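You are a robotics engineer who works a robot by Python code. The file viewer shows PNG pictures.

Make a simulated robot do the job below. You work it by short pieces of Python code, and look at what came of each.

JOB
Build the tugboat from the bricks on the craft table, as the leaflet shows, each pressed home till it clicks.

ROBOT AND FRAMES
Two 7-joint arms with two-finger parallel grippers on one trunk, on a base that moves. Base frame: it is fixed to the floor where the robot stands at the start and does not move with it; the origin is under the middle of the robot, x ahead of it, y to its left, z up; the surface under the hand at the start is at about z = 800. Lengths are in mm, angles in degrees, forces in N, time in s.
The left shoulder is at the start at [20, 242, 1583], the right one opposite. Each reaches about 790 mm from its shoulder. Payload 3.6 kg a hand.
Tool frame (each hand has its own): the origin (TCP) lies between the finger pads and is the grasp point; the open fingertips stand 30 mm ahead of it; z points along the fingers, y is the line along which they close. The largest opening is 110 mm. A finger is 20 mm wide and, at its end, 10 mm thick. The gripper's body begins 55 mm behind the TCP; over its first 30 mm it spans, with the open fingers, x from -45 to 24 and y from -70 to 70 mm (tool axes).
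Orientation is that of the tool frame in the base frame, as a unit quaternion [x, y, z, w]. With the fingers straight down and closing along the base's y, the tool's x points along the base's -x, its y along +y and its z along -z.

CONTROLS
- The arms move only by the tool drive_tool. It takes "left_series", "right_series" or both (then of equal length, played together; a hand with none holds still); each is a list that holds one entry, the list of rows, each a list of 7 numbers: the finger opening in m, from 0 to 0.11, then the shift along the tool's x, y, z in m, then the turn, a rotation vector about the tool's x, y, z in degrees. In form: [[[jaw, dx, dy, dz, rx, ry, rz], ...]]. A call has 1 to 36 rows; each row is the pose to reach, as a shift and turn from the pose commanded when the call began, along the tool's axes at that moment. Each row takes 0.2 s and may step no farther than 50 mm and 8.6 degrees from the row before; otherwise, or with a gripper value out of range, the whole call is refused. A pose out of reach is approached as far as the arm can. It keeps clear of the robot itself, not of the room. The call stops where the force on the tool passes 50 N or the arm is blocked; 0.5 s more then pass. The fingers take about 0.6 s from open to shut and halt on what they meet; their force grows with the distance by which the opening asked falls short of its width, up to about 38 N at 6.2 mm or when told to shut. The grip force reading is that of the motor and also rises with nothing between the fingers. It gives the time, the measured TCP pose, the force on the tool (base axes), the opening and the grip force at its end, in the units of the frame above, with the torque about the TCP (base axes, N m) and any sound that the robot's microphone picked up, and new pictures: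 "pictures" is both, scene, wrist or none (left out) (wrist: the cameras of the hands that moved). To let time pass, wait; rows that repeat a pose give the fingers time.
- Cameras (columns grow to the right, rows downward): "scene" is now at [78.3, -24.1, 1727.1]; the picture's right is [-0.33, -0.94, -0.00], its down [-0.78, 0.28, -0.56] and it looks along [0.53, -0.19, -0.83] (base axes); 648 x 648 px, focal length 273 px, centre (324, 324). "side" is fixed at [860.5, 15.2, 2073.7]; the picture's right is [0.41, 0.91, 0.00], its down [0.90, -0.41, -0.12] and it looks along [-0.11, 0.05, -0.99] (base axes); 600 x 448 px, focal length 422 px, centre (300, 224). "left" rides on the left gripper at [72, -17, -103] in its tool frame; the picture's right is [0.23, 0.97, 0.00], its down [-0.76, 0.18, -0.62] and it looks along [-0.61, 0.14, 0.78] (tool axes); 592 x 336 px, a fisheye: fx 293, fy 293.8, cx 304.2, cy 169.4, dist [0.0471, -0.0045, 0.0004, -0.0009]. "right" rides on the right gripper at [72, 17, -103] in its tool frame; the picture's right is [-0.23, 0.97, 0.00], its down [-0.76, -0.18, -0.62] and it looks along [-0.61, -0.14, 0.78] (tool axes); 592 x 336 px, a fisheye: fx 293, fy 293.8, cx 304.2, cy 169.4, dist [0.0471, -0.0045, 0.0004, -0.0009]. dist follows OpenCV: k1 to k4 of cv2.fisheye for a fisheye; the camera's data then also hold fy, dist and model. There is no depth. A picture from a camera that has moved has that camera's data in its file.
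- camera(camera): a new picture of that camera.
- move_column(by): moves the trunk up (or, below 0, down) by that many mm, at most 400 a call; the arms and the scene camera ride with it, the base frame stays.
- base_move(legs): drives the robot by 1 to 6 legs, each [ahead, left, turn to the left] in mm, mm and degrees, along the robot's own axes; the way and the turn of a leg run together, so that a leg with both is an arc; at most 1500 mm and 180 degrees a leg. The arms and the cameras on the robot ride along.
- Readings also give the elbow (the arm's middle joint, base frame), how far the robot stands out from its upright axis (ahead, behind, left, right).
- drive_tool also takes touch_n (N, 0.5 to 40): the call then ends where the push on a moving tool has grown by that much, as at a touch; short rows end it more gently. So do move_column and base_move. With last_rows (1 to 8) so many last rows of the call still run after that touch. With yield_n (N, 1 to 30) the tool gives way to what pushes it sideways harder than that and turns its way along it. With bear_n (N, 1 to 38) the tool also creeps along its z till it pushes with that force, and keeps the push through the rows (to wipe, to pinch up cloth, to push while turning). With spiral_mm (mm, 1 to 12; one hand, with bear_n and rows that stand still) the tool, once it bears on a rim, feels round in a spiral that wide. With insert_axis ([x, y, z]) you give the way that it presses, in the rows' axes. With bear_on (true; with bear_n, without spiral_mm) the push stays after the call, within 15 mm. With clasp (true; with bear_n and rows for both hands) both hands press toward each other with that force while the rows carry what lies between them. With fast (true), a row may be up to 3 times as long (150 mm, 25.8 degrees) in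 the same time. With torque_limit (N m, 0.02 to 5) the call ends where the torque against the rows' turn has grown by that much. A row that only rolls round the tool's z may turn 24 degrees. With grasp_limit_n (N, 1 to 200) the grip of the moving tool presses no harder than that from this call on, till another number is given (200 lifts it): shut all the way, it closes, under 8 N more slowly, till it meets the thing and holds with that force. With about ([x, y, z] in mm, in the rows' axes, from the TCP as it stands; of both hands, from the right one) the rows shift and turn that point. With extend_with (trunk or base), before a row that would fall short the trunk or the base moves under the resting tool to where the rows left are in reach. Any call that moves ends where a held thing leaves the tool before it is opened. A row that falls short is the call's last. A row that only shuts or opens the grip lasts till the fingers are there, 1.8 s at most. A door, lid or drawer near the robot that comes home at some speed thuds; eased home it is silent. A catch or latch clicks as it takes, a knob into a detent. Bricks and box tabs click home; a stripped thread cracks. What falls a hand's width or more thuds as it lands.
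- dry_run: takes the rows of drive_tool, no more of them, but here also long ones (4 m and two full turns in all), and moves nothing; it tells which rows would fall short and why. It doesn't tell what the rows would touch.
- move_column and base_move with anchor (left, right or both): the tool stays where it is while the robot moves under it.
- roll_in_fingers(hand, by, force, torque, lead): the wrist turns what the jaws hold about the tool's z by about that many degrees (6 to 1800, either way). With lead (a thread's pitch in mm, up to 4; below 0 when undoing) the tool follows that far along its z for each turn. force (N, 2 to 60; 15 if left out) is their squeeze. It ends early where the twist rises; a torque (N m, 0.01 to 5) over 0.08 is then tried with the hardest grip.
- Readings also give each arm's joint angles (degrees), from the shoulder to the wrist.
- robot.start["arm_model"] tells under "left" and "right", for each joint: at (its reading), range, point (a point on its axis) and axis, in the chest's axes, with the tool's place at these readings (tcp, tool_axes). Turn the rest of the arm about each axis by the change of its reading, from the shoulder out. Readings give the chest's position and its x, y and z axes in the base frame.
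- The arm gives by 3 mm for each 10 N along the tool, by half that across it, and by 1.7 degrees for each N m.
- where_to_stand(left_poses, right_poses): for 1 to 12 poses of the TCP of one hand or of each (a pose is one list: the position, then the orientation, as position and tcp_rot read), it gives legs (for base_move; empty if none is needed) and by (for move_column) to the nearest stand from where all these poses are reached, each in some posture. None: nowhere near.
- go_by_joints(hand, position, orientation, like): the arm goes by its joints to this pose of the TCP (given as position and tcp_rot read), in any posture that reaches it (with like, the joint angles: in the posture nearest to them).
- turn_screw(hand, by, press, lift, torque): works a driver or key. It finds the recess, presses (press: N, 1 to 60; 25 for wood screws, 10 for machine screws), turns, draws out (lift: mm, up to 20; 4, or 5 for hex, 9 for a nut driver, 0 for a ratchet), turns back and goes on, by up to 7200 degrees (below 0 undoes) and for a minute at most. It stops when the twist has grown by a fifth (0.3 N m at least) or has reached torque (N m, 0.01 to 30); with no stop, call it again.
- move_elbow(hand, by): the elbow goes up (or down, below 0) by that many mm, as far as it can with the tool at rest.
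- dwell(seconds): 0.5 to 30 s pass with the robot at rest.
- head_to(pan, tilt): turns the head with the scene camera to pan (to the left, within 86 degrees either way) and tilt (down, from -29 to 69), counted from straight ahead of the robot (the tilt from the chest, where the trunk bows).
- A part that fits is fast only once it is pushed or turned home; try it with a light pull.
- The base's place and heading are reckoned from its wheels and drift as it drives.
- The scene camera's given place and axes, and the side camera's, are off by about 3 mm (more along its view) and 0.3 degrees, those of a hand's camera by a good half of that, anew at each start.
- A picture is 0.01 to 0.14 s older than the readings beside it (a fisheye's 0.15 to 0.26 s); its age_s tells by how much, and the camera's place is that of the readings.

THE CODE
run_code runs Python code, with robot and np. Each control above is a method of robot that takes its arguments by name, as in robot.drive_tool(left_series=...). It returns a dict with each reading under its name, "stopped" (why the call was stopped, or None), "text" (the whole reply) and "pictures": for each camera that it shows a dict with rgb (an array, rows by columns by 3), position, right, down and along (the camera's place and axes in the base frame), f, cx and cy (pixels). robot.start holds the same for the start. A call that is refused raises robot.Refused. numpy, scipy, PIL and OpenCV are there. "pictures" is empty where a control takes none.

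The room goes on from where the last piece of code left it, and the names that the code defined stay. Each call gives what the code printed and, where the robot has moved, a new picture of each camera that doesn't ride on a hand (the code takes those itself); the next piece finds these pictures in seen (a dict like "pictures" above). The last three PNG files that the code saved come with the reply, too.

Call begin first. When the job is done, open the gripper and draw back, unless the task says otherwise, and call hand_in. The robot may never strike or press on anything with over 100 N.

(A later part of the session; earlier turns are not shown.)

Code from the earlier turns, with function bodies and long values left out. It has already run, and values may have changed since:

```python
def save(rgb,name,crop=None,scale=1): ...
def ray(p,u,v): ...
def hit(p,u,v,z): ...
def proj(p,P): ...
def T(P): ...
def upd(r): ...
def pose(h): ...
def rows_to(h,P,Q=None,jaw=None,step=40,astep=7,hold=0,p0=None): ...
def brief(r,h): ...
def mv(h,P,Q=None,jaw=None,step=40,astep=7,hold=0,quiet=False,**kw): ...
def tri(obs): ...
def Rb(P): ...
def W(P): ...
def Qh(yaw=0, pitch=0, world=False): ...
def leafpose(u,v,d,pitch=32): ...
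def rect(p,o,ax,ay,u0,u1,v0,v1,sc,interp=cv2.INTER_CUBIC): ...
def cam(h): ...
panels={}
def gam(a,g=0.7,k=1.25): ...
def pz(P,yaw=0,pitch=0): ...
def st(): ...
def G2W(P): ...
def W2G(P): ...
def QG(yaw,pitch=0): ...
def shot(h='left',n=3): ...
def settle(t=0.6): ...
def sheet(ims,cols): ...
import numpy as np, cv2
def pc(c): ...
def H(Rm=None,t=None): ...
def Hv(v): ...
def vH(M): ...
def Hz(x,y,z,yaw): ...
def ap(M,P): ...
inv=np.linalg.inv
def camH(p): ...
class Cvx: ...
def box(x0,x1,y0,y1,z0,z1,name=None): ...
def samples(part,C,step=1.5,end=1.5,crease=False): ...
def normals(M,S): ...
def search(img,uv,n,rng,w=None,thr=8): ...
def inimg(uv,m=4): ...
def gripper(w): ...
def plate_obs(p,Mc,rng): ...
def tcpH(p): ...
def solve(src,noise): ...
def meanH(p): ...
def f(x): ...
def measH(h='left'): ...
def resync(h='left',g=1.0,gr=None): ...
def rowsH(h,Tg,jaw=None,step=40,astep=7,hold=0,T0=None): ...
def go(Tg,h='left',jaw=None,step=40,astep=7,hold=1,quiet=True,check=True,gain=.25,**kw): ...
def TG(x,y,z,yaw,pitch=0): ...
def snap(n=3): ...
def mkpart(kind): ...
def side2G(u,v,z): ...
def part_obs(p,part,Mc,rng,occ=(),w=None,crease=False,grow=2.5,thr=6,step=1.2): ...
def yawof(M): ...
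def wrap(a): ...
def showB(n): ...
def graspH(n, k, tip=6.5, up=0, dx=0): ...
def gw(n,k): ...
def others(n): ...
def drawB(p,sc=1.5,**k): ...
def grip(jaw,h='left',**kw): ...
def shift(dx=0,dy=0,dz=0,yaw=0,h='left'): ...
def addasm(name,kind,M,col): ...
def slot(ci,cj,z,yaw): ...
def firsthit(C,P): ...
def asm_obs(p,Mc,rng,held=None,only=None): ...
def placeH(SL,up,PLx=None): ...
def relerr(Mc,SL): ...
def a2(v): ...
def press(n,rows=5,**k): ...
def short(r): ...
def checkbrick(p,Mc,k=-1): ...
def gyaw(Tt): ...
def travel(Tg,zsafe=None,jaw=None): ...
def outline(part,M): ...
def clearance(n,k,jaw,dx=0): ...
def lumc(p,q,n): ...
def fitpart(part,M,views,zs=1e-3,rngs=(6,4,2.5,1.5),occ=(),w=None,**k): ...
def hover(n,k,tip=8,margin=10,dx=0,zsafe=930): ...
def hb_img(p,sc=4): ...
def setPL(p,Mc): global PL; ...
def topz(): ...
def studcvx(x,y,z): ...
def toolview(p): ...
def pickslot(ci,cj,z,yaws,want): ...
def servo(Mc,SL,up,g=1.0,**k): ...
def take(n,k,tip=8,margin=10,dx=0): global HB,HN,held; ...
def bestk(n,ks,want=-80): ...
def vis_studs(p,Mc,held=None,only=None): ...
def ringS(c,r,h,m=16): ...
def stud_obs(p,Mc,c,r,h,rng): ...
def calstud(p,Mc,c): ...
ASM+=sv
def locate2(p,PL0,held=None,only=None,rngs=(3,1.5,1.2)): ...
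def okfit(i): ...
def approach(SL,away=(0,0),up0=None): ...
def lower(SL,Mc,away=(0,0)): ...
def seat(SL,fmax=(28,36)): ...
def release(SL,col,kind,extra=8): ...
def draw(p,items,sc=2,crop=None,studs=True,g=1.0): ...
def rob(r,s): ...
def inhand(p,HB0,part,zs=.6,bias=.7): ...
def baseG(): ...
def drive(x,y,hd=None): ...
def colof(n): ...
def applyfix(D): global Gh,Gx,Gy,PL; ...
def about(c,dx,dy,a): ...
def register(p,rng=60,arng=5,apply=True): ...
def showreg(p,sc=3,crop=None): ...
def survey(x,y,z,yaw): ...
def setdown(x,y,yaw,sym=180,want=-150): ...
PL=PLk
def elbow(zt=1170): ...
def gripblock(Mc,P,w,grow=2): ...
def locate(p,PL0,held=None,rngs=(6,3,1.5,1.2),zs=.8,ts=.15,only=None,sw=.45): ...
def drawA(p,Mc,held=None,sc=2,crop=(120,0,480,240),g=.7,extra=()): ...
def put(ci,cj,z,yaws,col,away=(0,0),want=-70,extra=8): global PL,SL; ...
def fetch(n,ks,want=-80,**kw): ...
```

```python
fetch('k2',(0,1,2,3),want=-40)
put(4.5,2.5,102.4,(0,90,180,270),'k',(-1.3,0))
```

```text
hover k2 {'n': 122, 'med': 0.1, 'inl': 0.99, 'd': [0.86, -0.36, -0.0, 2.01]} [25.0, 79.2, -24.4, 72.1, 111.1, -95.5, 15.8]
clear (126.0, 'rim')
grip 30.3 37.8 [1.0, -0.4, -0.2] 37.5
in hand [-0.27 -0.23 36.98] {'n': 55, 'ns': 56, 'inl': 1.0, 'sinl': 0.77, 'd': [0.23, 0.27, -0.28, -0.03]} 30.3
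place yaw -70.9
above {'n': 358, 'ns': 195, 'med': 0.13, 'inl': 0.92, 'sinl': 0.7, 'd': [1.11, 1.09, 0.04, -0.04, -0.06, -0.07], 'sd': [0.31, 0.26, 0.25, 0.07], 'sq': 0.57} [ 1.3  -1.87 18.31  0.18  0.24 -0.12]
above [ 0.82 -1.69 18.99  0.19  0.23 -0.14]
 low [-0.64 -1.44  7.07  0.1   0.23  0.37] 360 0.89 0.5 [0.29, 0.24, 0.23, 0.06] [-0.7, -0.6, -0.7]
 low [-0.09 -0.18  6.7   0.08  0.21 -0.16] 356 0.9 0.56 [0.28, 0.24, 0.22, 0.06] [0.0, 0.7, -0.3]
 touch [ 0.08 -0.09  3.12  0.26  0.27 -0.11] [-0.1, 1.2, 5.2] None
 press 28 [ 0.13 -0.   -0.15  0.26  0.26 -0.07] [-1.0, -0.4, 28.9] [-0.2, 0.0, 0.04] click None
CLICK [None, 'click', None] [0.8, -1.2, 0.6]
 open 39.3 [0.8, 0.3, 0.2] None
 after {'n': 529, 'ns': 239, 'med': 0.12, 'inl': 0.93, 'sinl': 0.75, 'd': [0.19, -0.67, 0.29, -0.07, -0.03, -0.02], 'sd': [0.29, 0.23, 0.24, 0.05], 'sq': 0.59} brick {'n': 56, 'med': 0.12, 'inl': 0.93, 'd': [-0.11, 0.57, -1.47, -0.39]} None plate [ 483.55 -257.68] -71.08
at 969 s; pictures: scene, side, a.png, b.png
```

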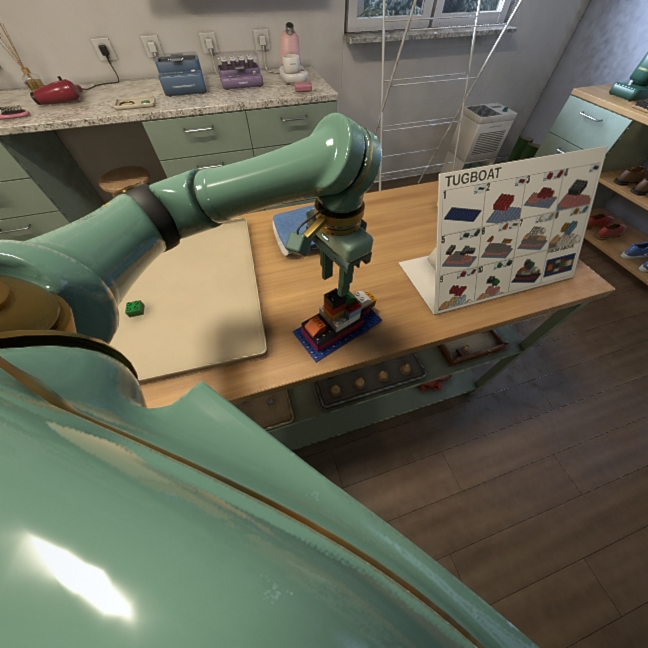

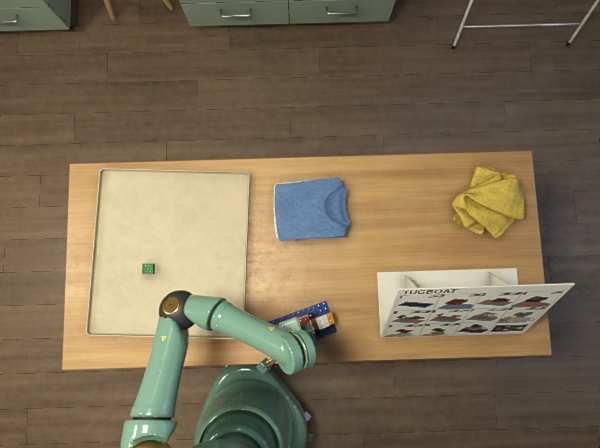

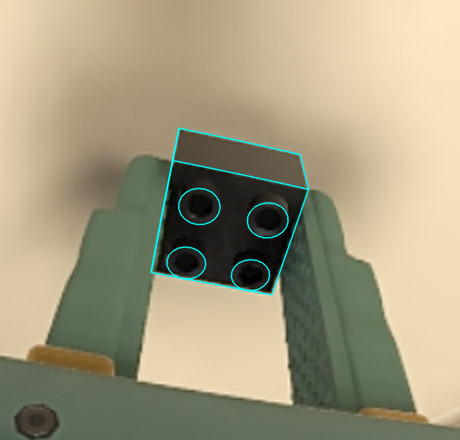

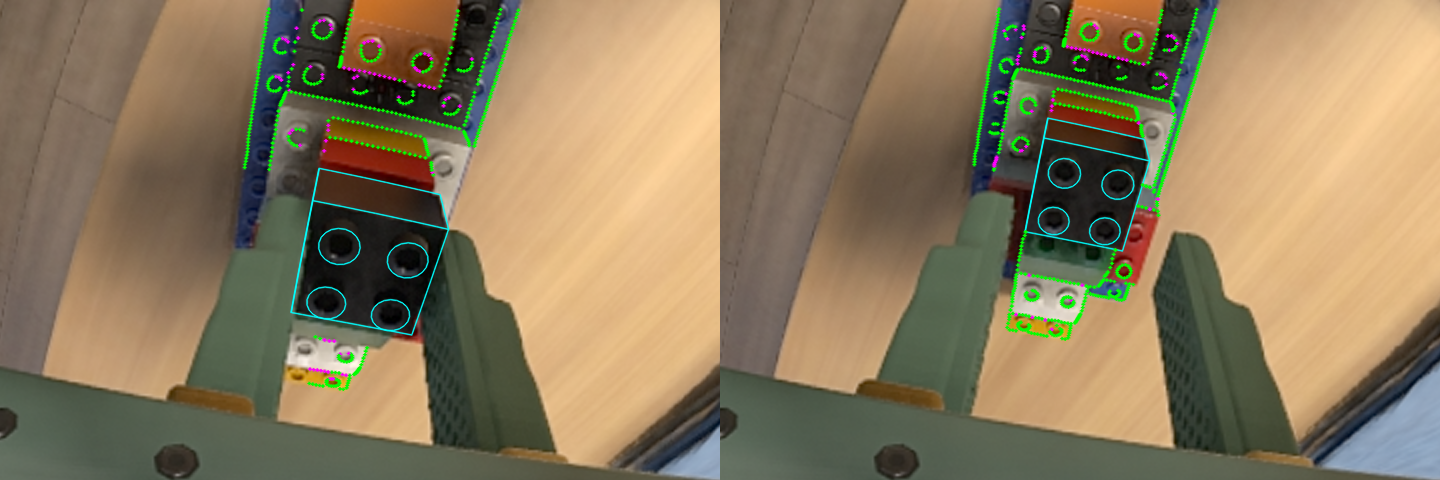

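```python
go(shift(dz=40),jaw=110,hold=3)
def view(py,z,pitch,px=0):
    P=ap(PL,[[px,py,0]])[0];P[2]=z;return H(Qh(yawof(PL)-90,pitch,world=True),P)
travel(view(20,1040,0));settle();pt=snap()
go(view(100,1000,10));go(view(130,925,25));settle();ps_=snap()
Mc,i=locate2(ps_,PL);print(i)
for k in range(1,len(ASM)): print(ASM[k]['name'],checkbrick(ps_,Mc,k))
def vcam(p,look,f=900,size=(900,700)):
    C=p['position'];a=look-C;a/=np.linalg.norm(a);r_=np.cross(a,[0,0,1.]);r_/=np.linalg.norm(r_);d=np.cross(a,r_)
    U,V=np.meshgrid((np.arange(size[0])-size[0]/2)/f,(np.arange(size[1])-size[1]/2)/f)
    P=C+100*(a+U[...,None]*r_+V[...,None]*d);uv=proj(p,P.reshape(-1,3)).reshape(size[1],size[0],2).astype(np.float32)
    return gam(cv2.remap(p['rgb'].astype(np.uint8),uv[...,0],uv[...,1],cv2.INTER_CUBIC),.75,1.1)
save(vcam(ps_,ap(PL,[[0,0,50]])[0],1100),'a.png');save(vcam(pt,ap(PL,[[0,0,50]])[0],1100,(900,600)),'b.png')
```

```text
{'n': 747, 'ns': 390, 'med': 0.14, 'inl': 0.91, 'sinl': 0.59, 'd': [-2.44, 0.91, 1.15, -0.16, -0.2, 0.03], 'sd': [0.13, 0.35, 0.33, 0.08], 'sq': 0.46}
r1 {'n': 0}
rnear {'n': 57, 'med': 0.13, 'inl': 0.86, 'd': [0.66, -0.16, -0.0, 0.19]}
rmid {'n': 24, 'med': 0.17, 'inl': 0.88, 'd': [0.22, -0.01, 0.0, -0.54]}
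rfar {'n': 36, 'med': 0.13, 'inl': 0.86, 'd': [0.09, 0.13, 0.0, 0.6]}
r2b {'n': 32, 'med': 0.17, 'inl': 0.94, 'd': [-0.09, -0.42, 0.0, -0.59]}
kright {'n': 0}
knear {'n': 0}
kfar {'n': 0}
kleft {'n': 13, 'med': 0.12, 'inl': 1.0, 'd': [-0.91, -1.76, -0.0, -3.03]}
k3 {'n': 24, 'med': 0.07, 'inl': 0.96, 'd': [0.41, -0.46, 0.0, 2.24]}
oslope {'n': 39, 'med': 0.11, 'inl': 0.87, 'd': [3.86, 15.9, -8.6, 0.03]}
yplate {'n': 13, 'med': 0.12, 'inl': 0.77, 'd': [0.01, -0.05, 0.0, 1.88]}
wfar {'n': 12, 'med': 0.11, 'inl': 1.0, 'd': [0.01, -0.11, -0.0, 0.05]}
w2 {'n': 24, 'med': 0.02, 'inl': 1.0, 'd': [0.4, 0.68, 0.0, 1.28]}
wslope {'n': 52, 'med': 0.13, 'inl': 0.98, 'd': [1.31, -2.9, -1.24, -0.49]}
y2 {'n': 13, 'med': 0.17, 'inl': 1.0, 'd': [-0.05, -0.05, 0.0, -0.0]}
blue {'n': 13, 'med': 0.16, 'inl': 1.0, 'd': [0.04, -0.2, 0.0, 0.1]}
rplate {'n': 13, 'med': 0.01, 'inl': 1.0, 'd': [0.31, 0.02, 0.0, 0.37]}
r2a {'n': 13, 'med': 0.05, 'inl': 1.0, 'd': [0.01, 0.14, -0.0, -0.03]}
gslope {'n': 23, 'med': 0.08, 'inl': 0.78, 'd': [0.7, -3.46, 0.0, -0.04]}
k2 {'n': 0}
at 978 s; pictures: scene, side, a.png, b.png
```

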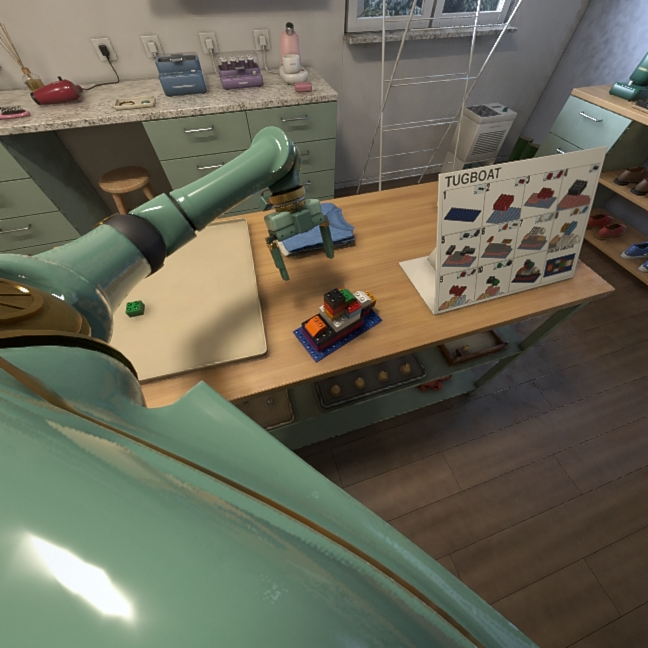

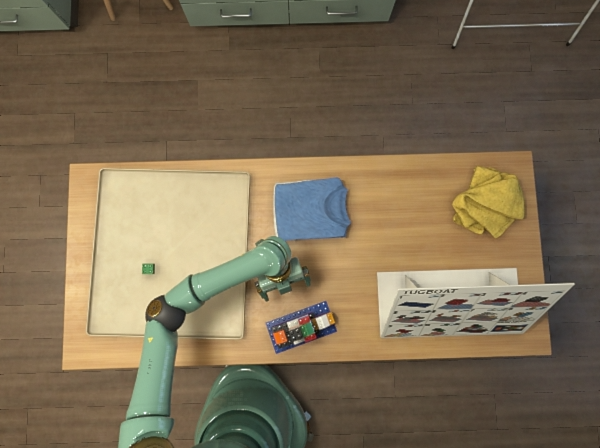

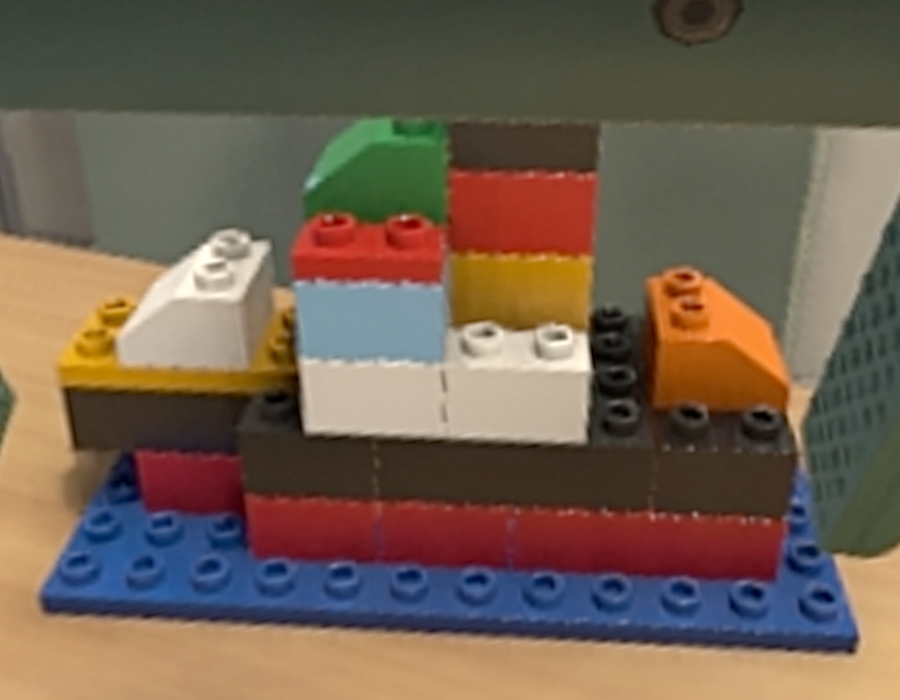

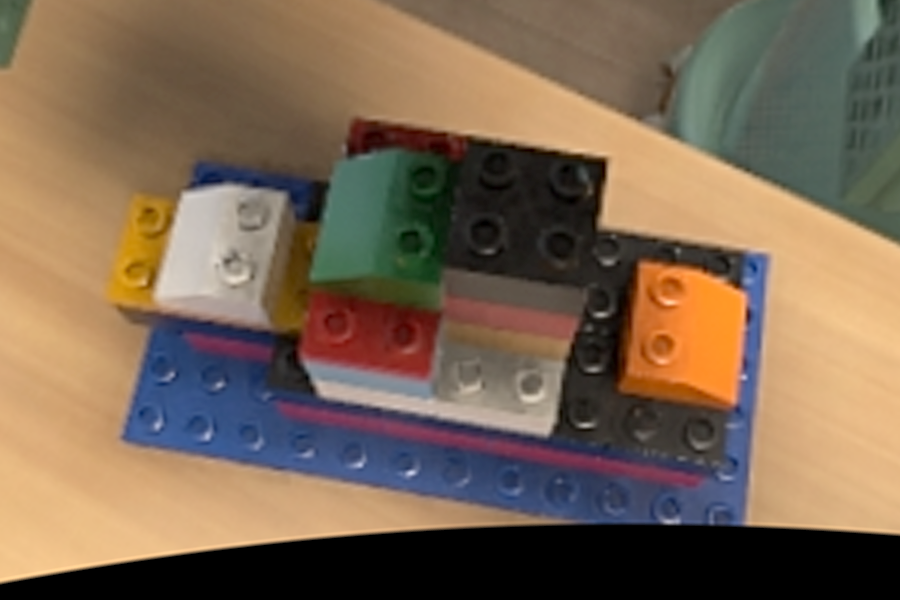

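```python
def wire(im,pr,C):
    for a in ASM:
        b=a['body'];fr=b.N@C+b.D>0
        for i,j,f,g in b.edges:
            if not(fr[f] or fr[g]): continue
            P=np.linspace(b.V[i],b.V[j],max(3,int(np.linalg.norm(b.V[i]-b.V[j])/1.5)));k=np.ones(len(P),bool)
            for o in ASM: k&=~o['body'].blocks(C,P,-.3,1.0)
            for u,v in pr(P[k]) if k.any() else []: cv2.circle(im,(int(u*16),int(v*16)),14,(0,255,255),-1,cv2.LINE_AA,4)
    return im
ims_=[]
for q in(ps_,pt):
    Mc,i=locate2(q,PL);im=draw(q,[],4,g=.75);wire(im,lambda P:(pc(ap(Mc,P))+.5)*4-.5,inv(Mc)[:3,3]);ims_.append(im[0:900,720:1680])
save(np.hstack(ims_)[::-1,::-1],'a.png')
# affine camera of the leaflet's finished picture, from four hand-read points
X=np.array([[-96,-48,0],[96,-48,0],[96,48,6.4],[-32,-16,121.6]],float);U=np.array([[60,478],[605,604],[728,450],[284,148]],float)
A=np.linalg.solve(np.c_[X,np.ones(4)],U);vd=np.cross(A[:3,0],A[:3,1]);vd*=np.sign(vd[2])/np.linalg.norm(vd)
im=cv2.resize(gam(panels[2,2],.8,1.15),None,fx=1.4,fy=1.4,interpolation=cv2.INTER_CUBIC);wire(im,lambda P:np.c_[P,np.ones(len(P))]@A*1.4,vd*1e5);save(im,'b.png')
go(view(130,1020,0));travel(TG(600,100,1060,-60),1040);settle();st()
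```

```text
base [1412.5, -494.2, 99.5] out [383.0, 304.0, 603.0, 607.0] chest [  52.     0.1 1190.9] bow 8.3 trav [-303.0, 460.0]
  left [ 248.7  530.2 1060.4] elb [ -39.8  529.4 1231.4] [82.3, 117.4, -67.9, 121.8, 137.5, -113.4, 34.9]
  right [ 328.4 -299.7 1020.1] elb [ 169.5 -536.6 1165.5] [76.9, 76.3, -61.5, 139.4, 135.0, -122.5, 104.4]
at 985 s; pictures: scene, side, a.png, b.png
```

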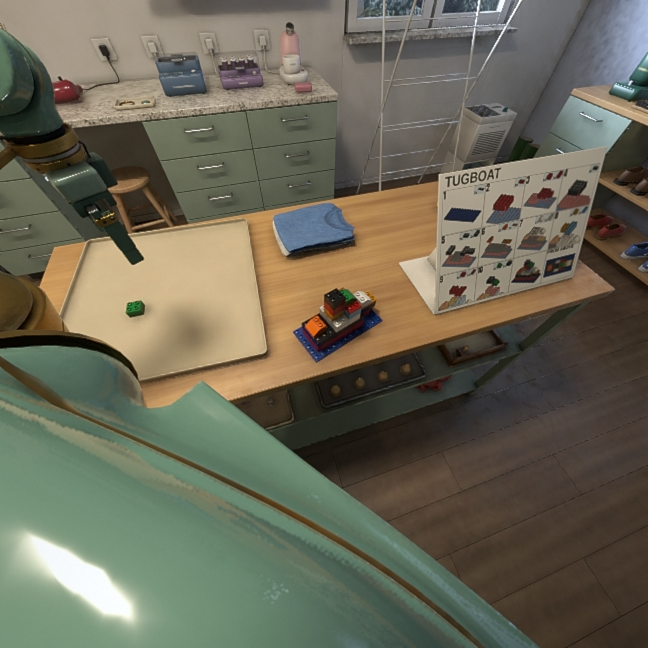

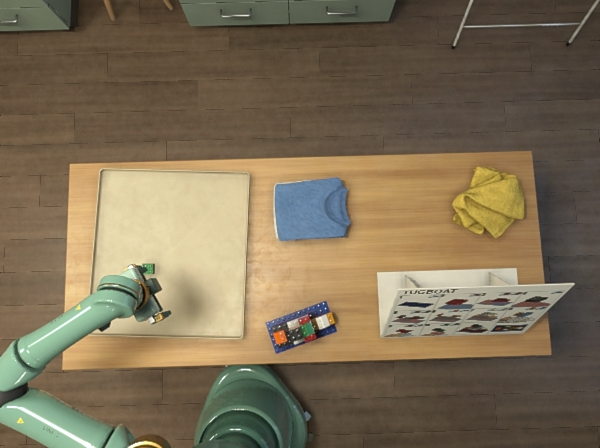

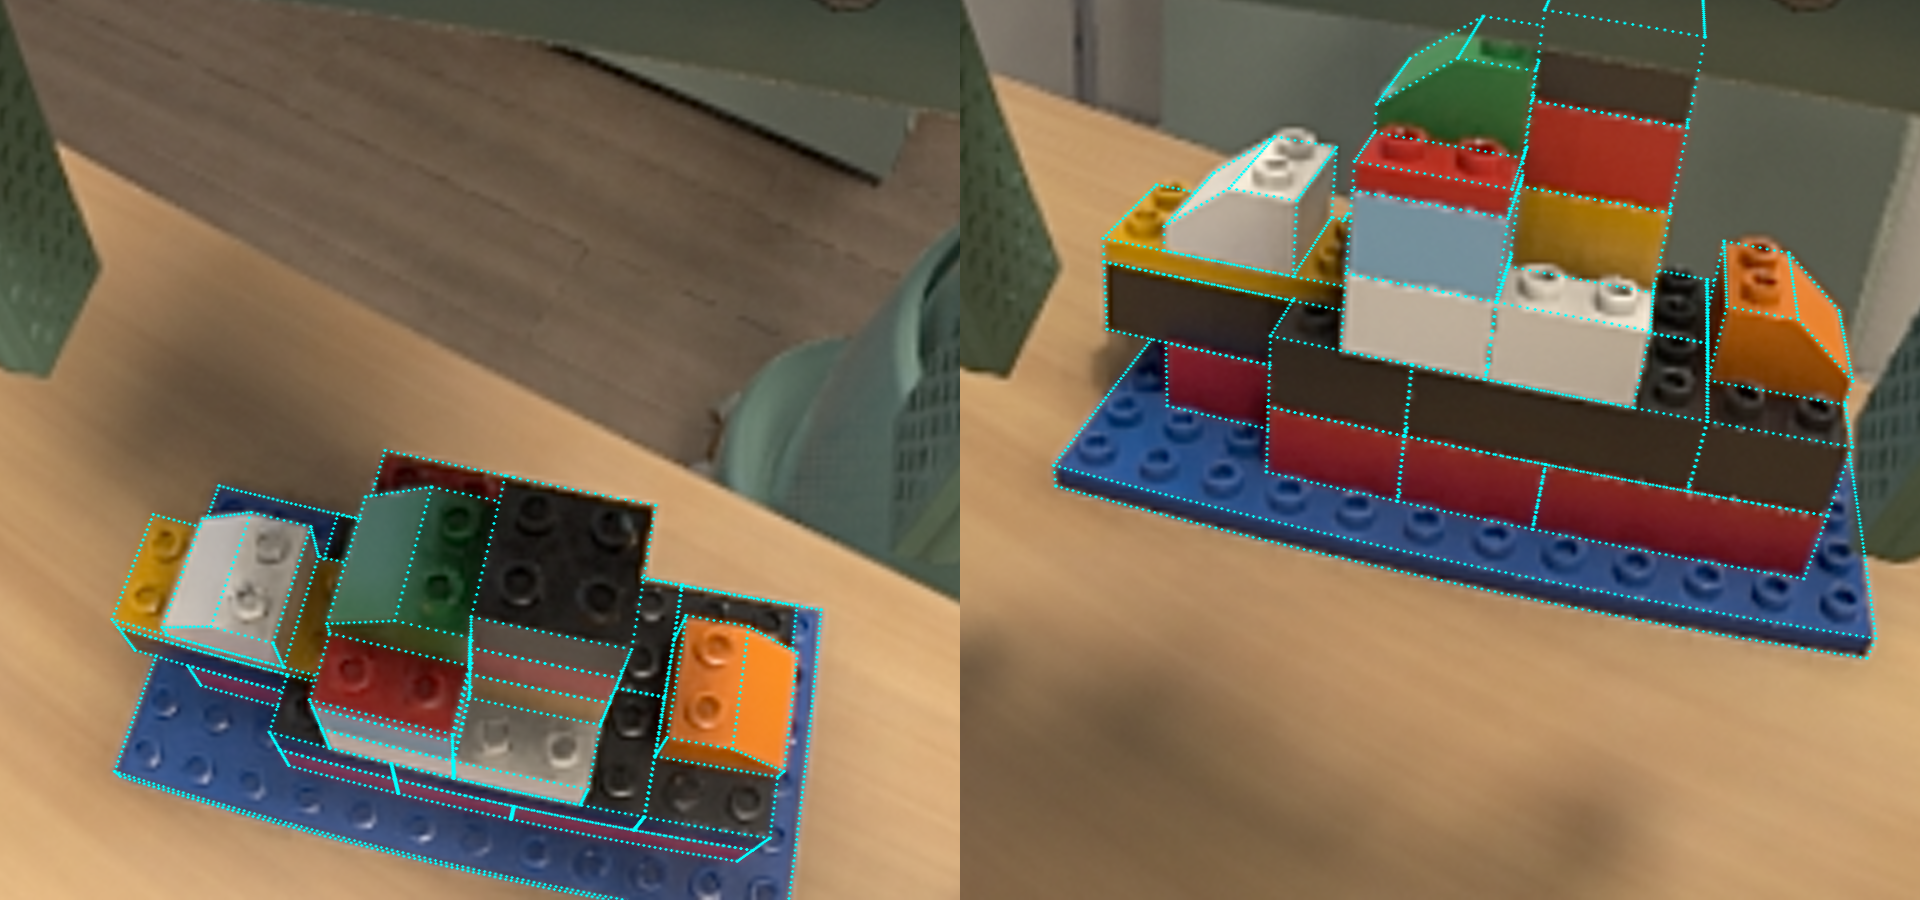

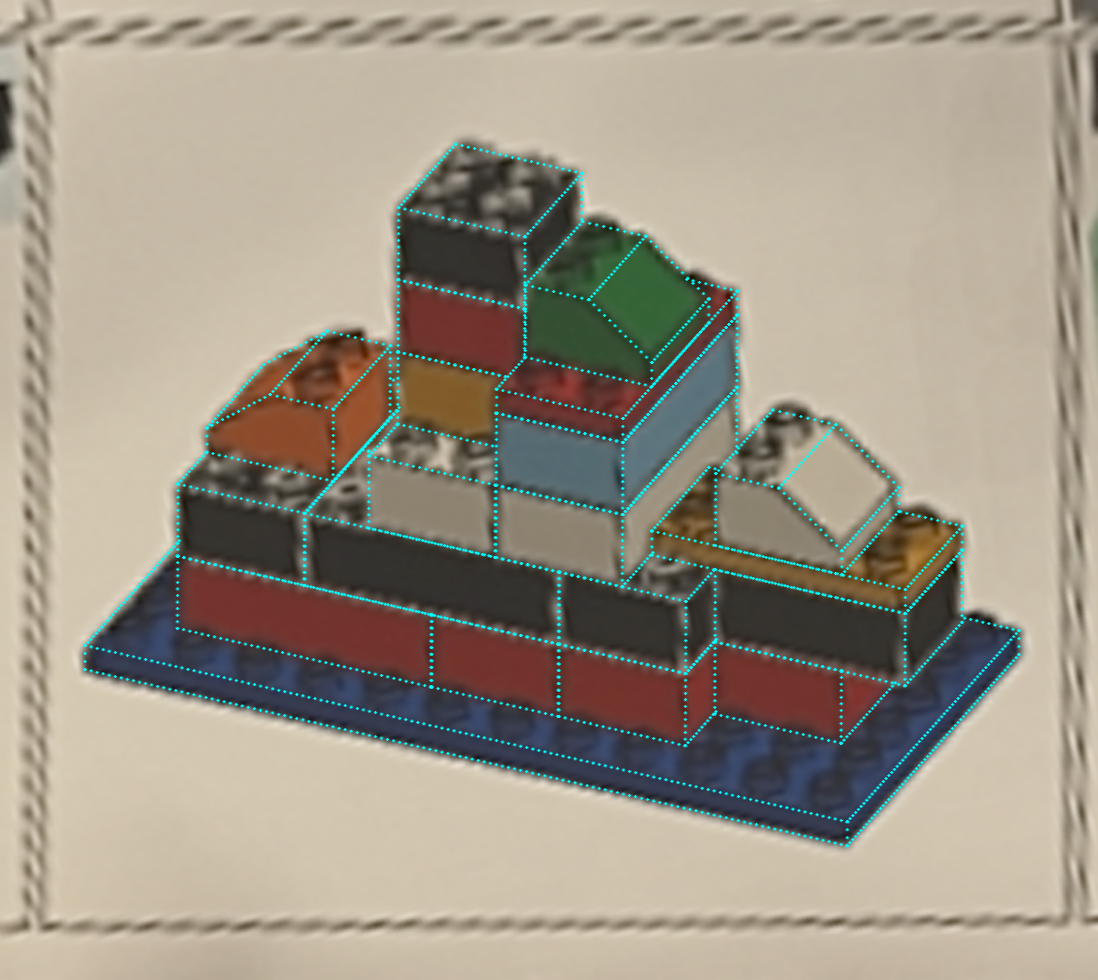

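Request:
hand_in()

```text
Handed in.
```

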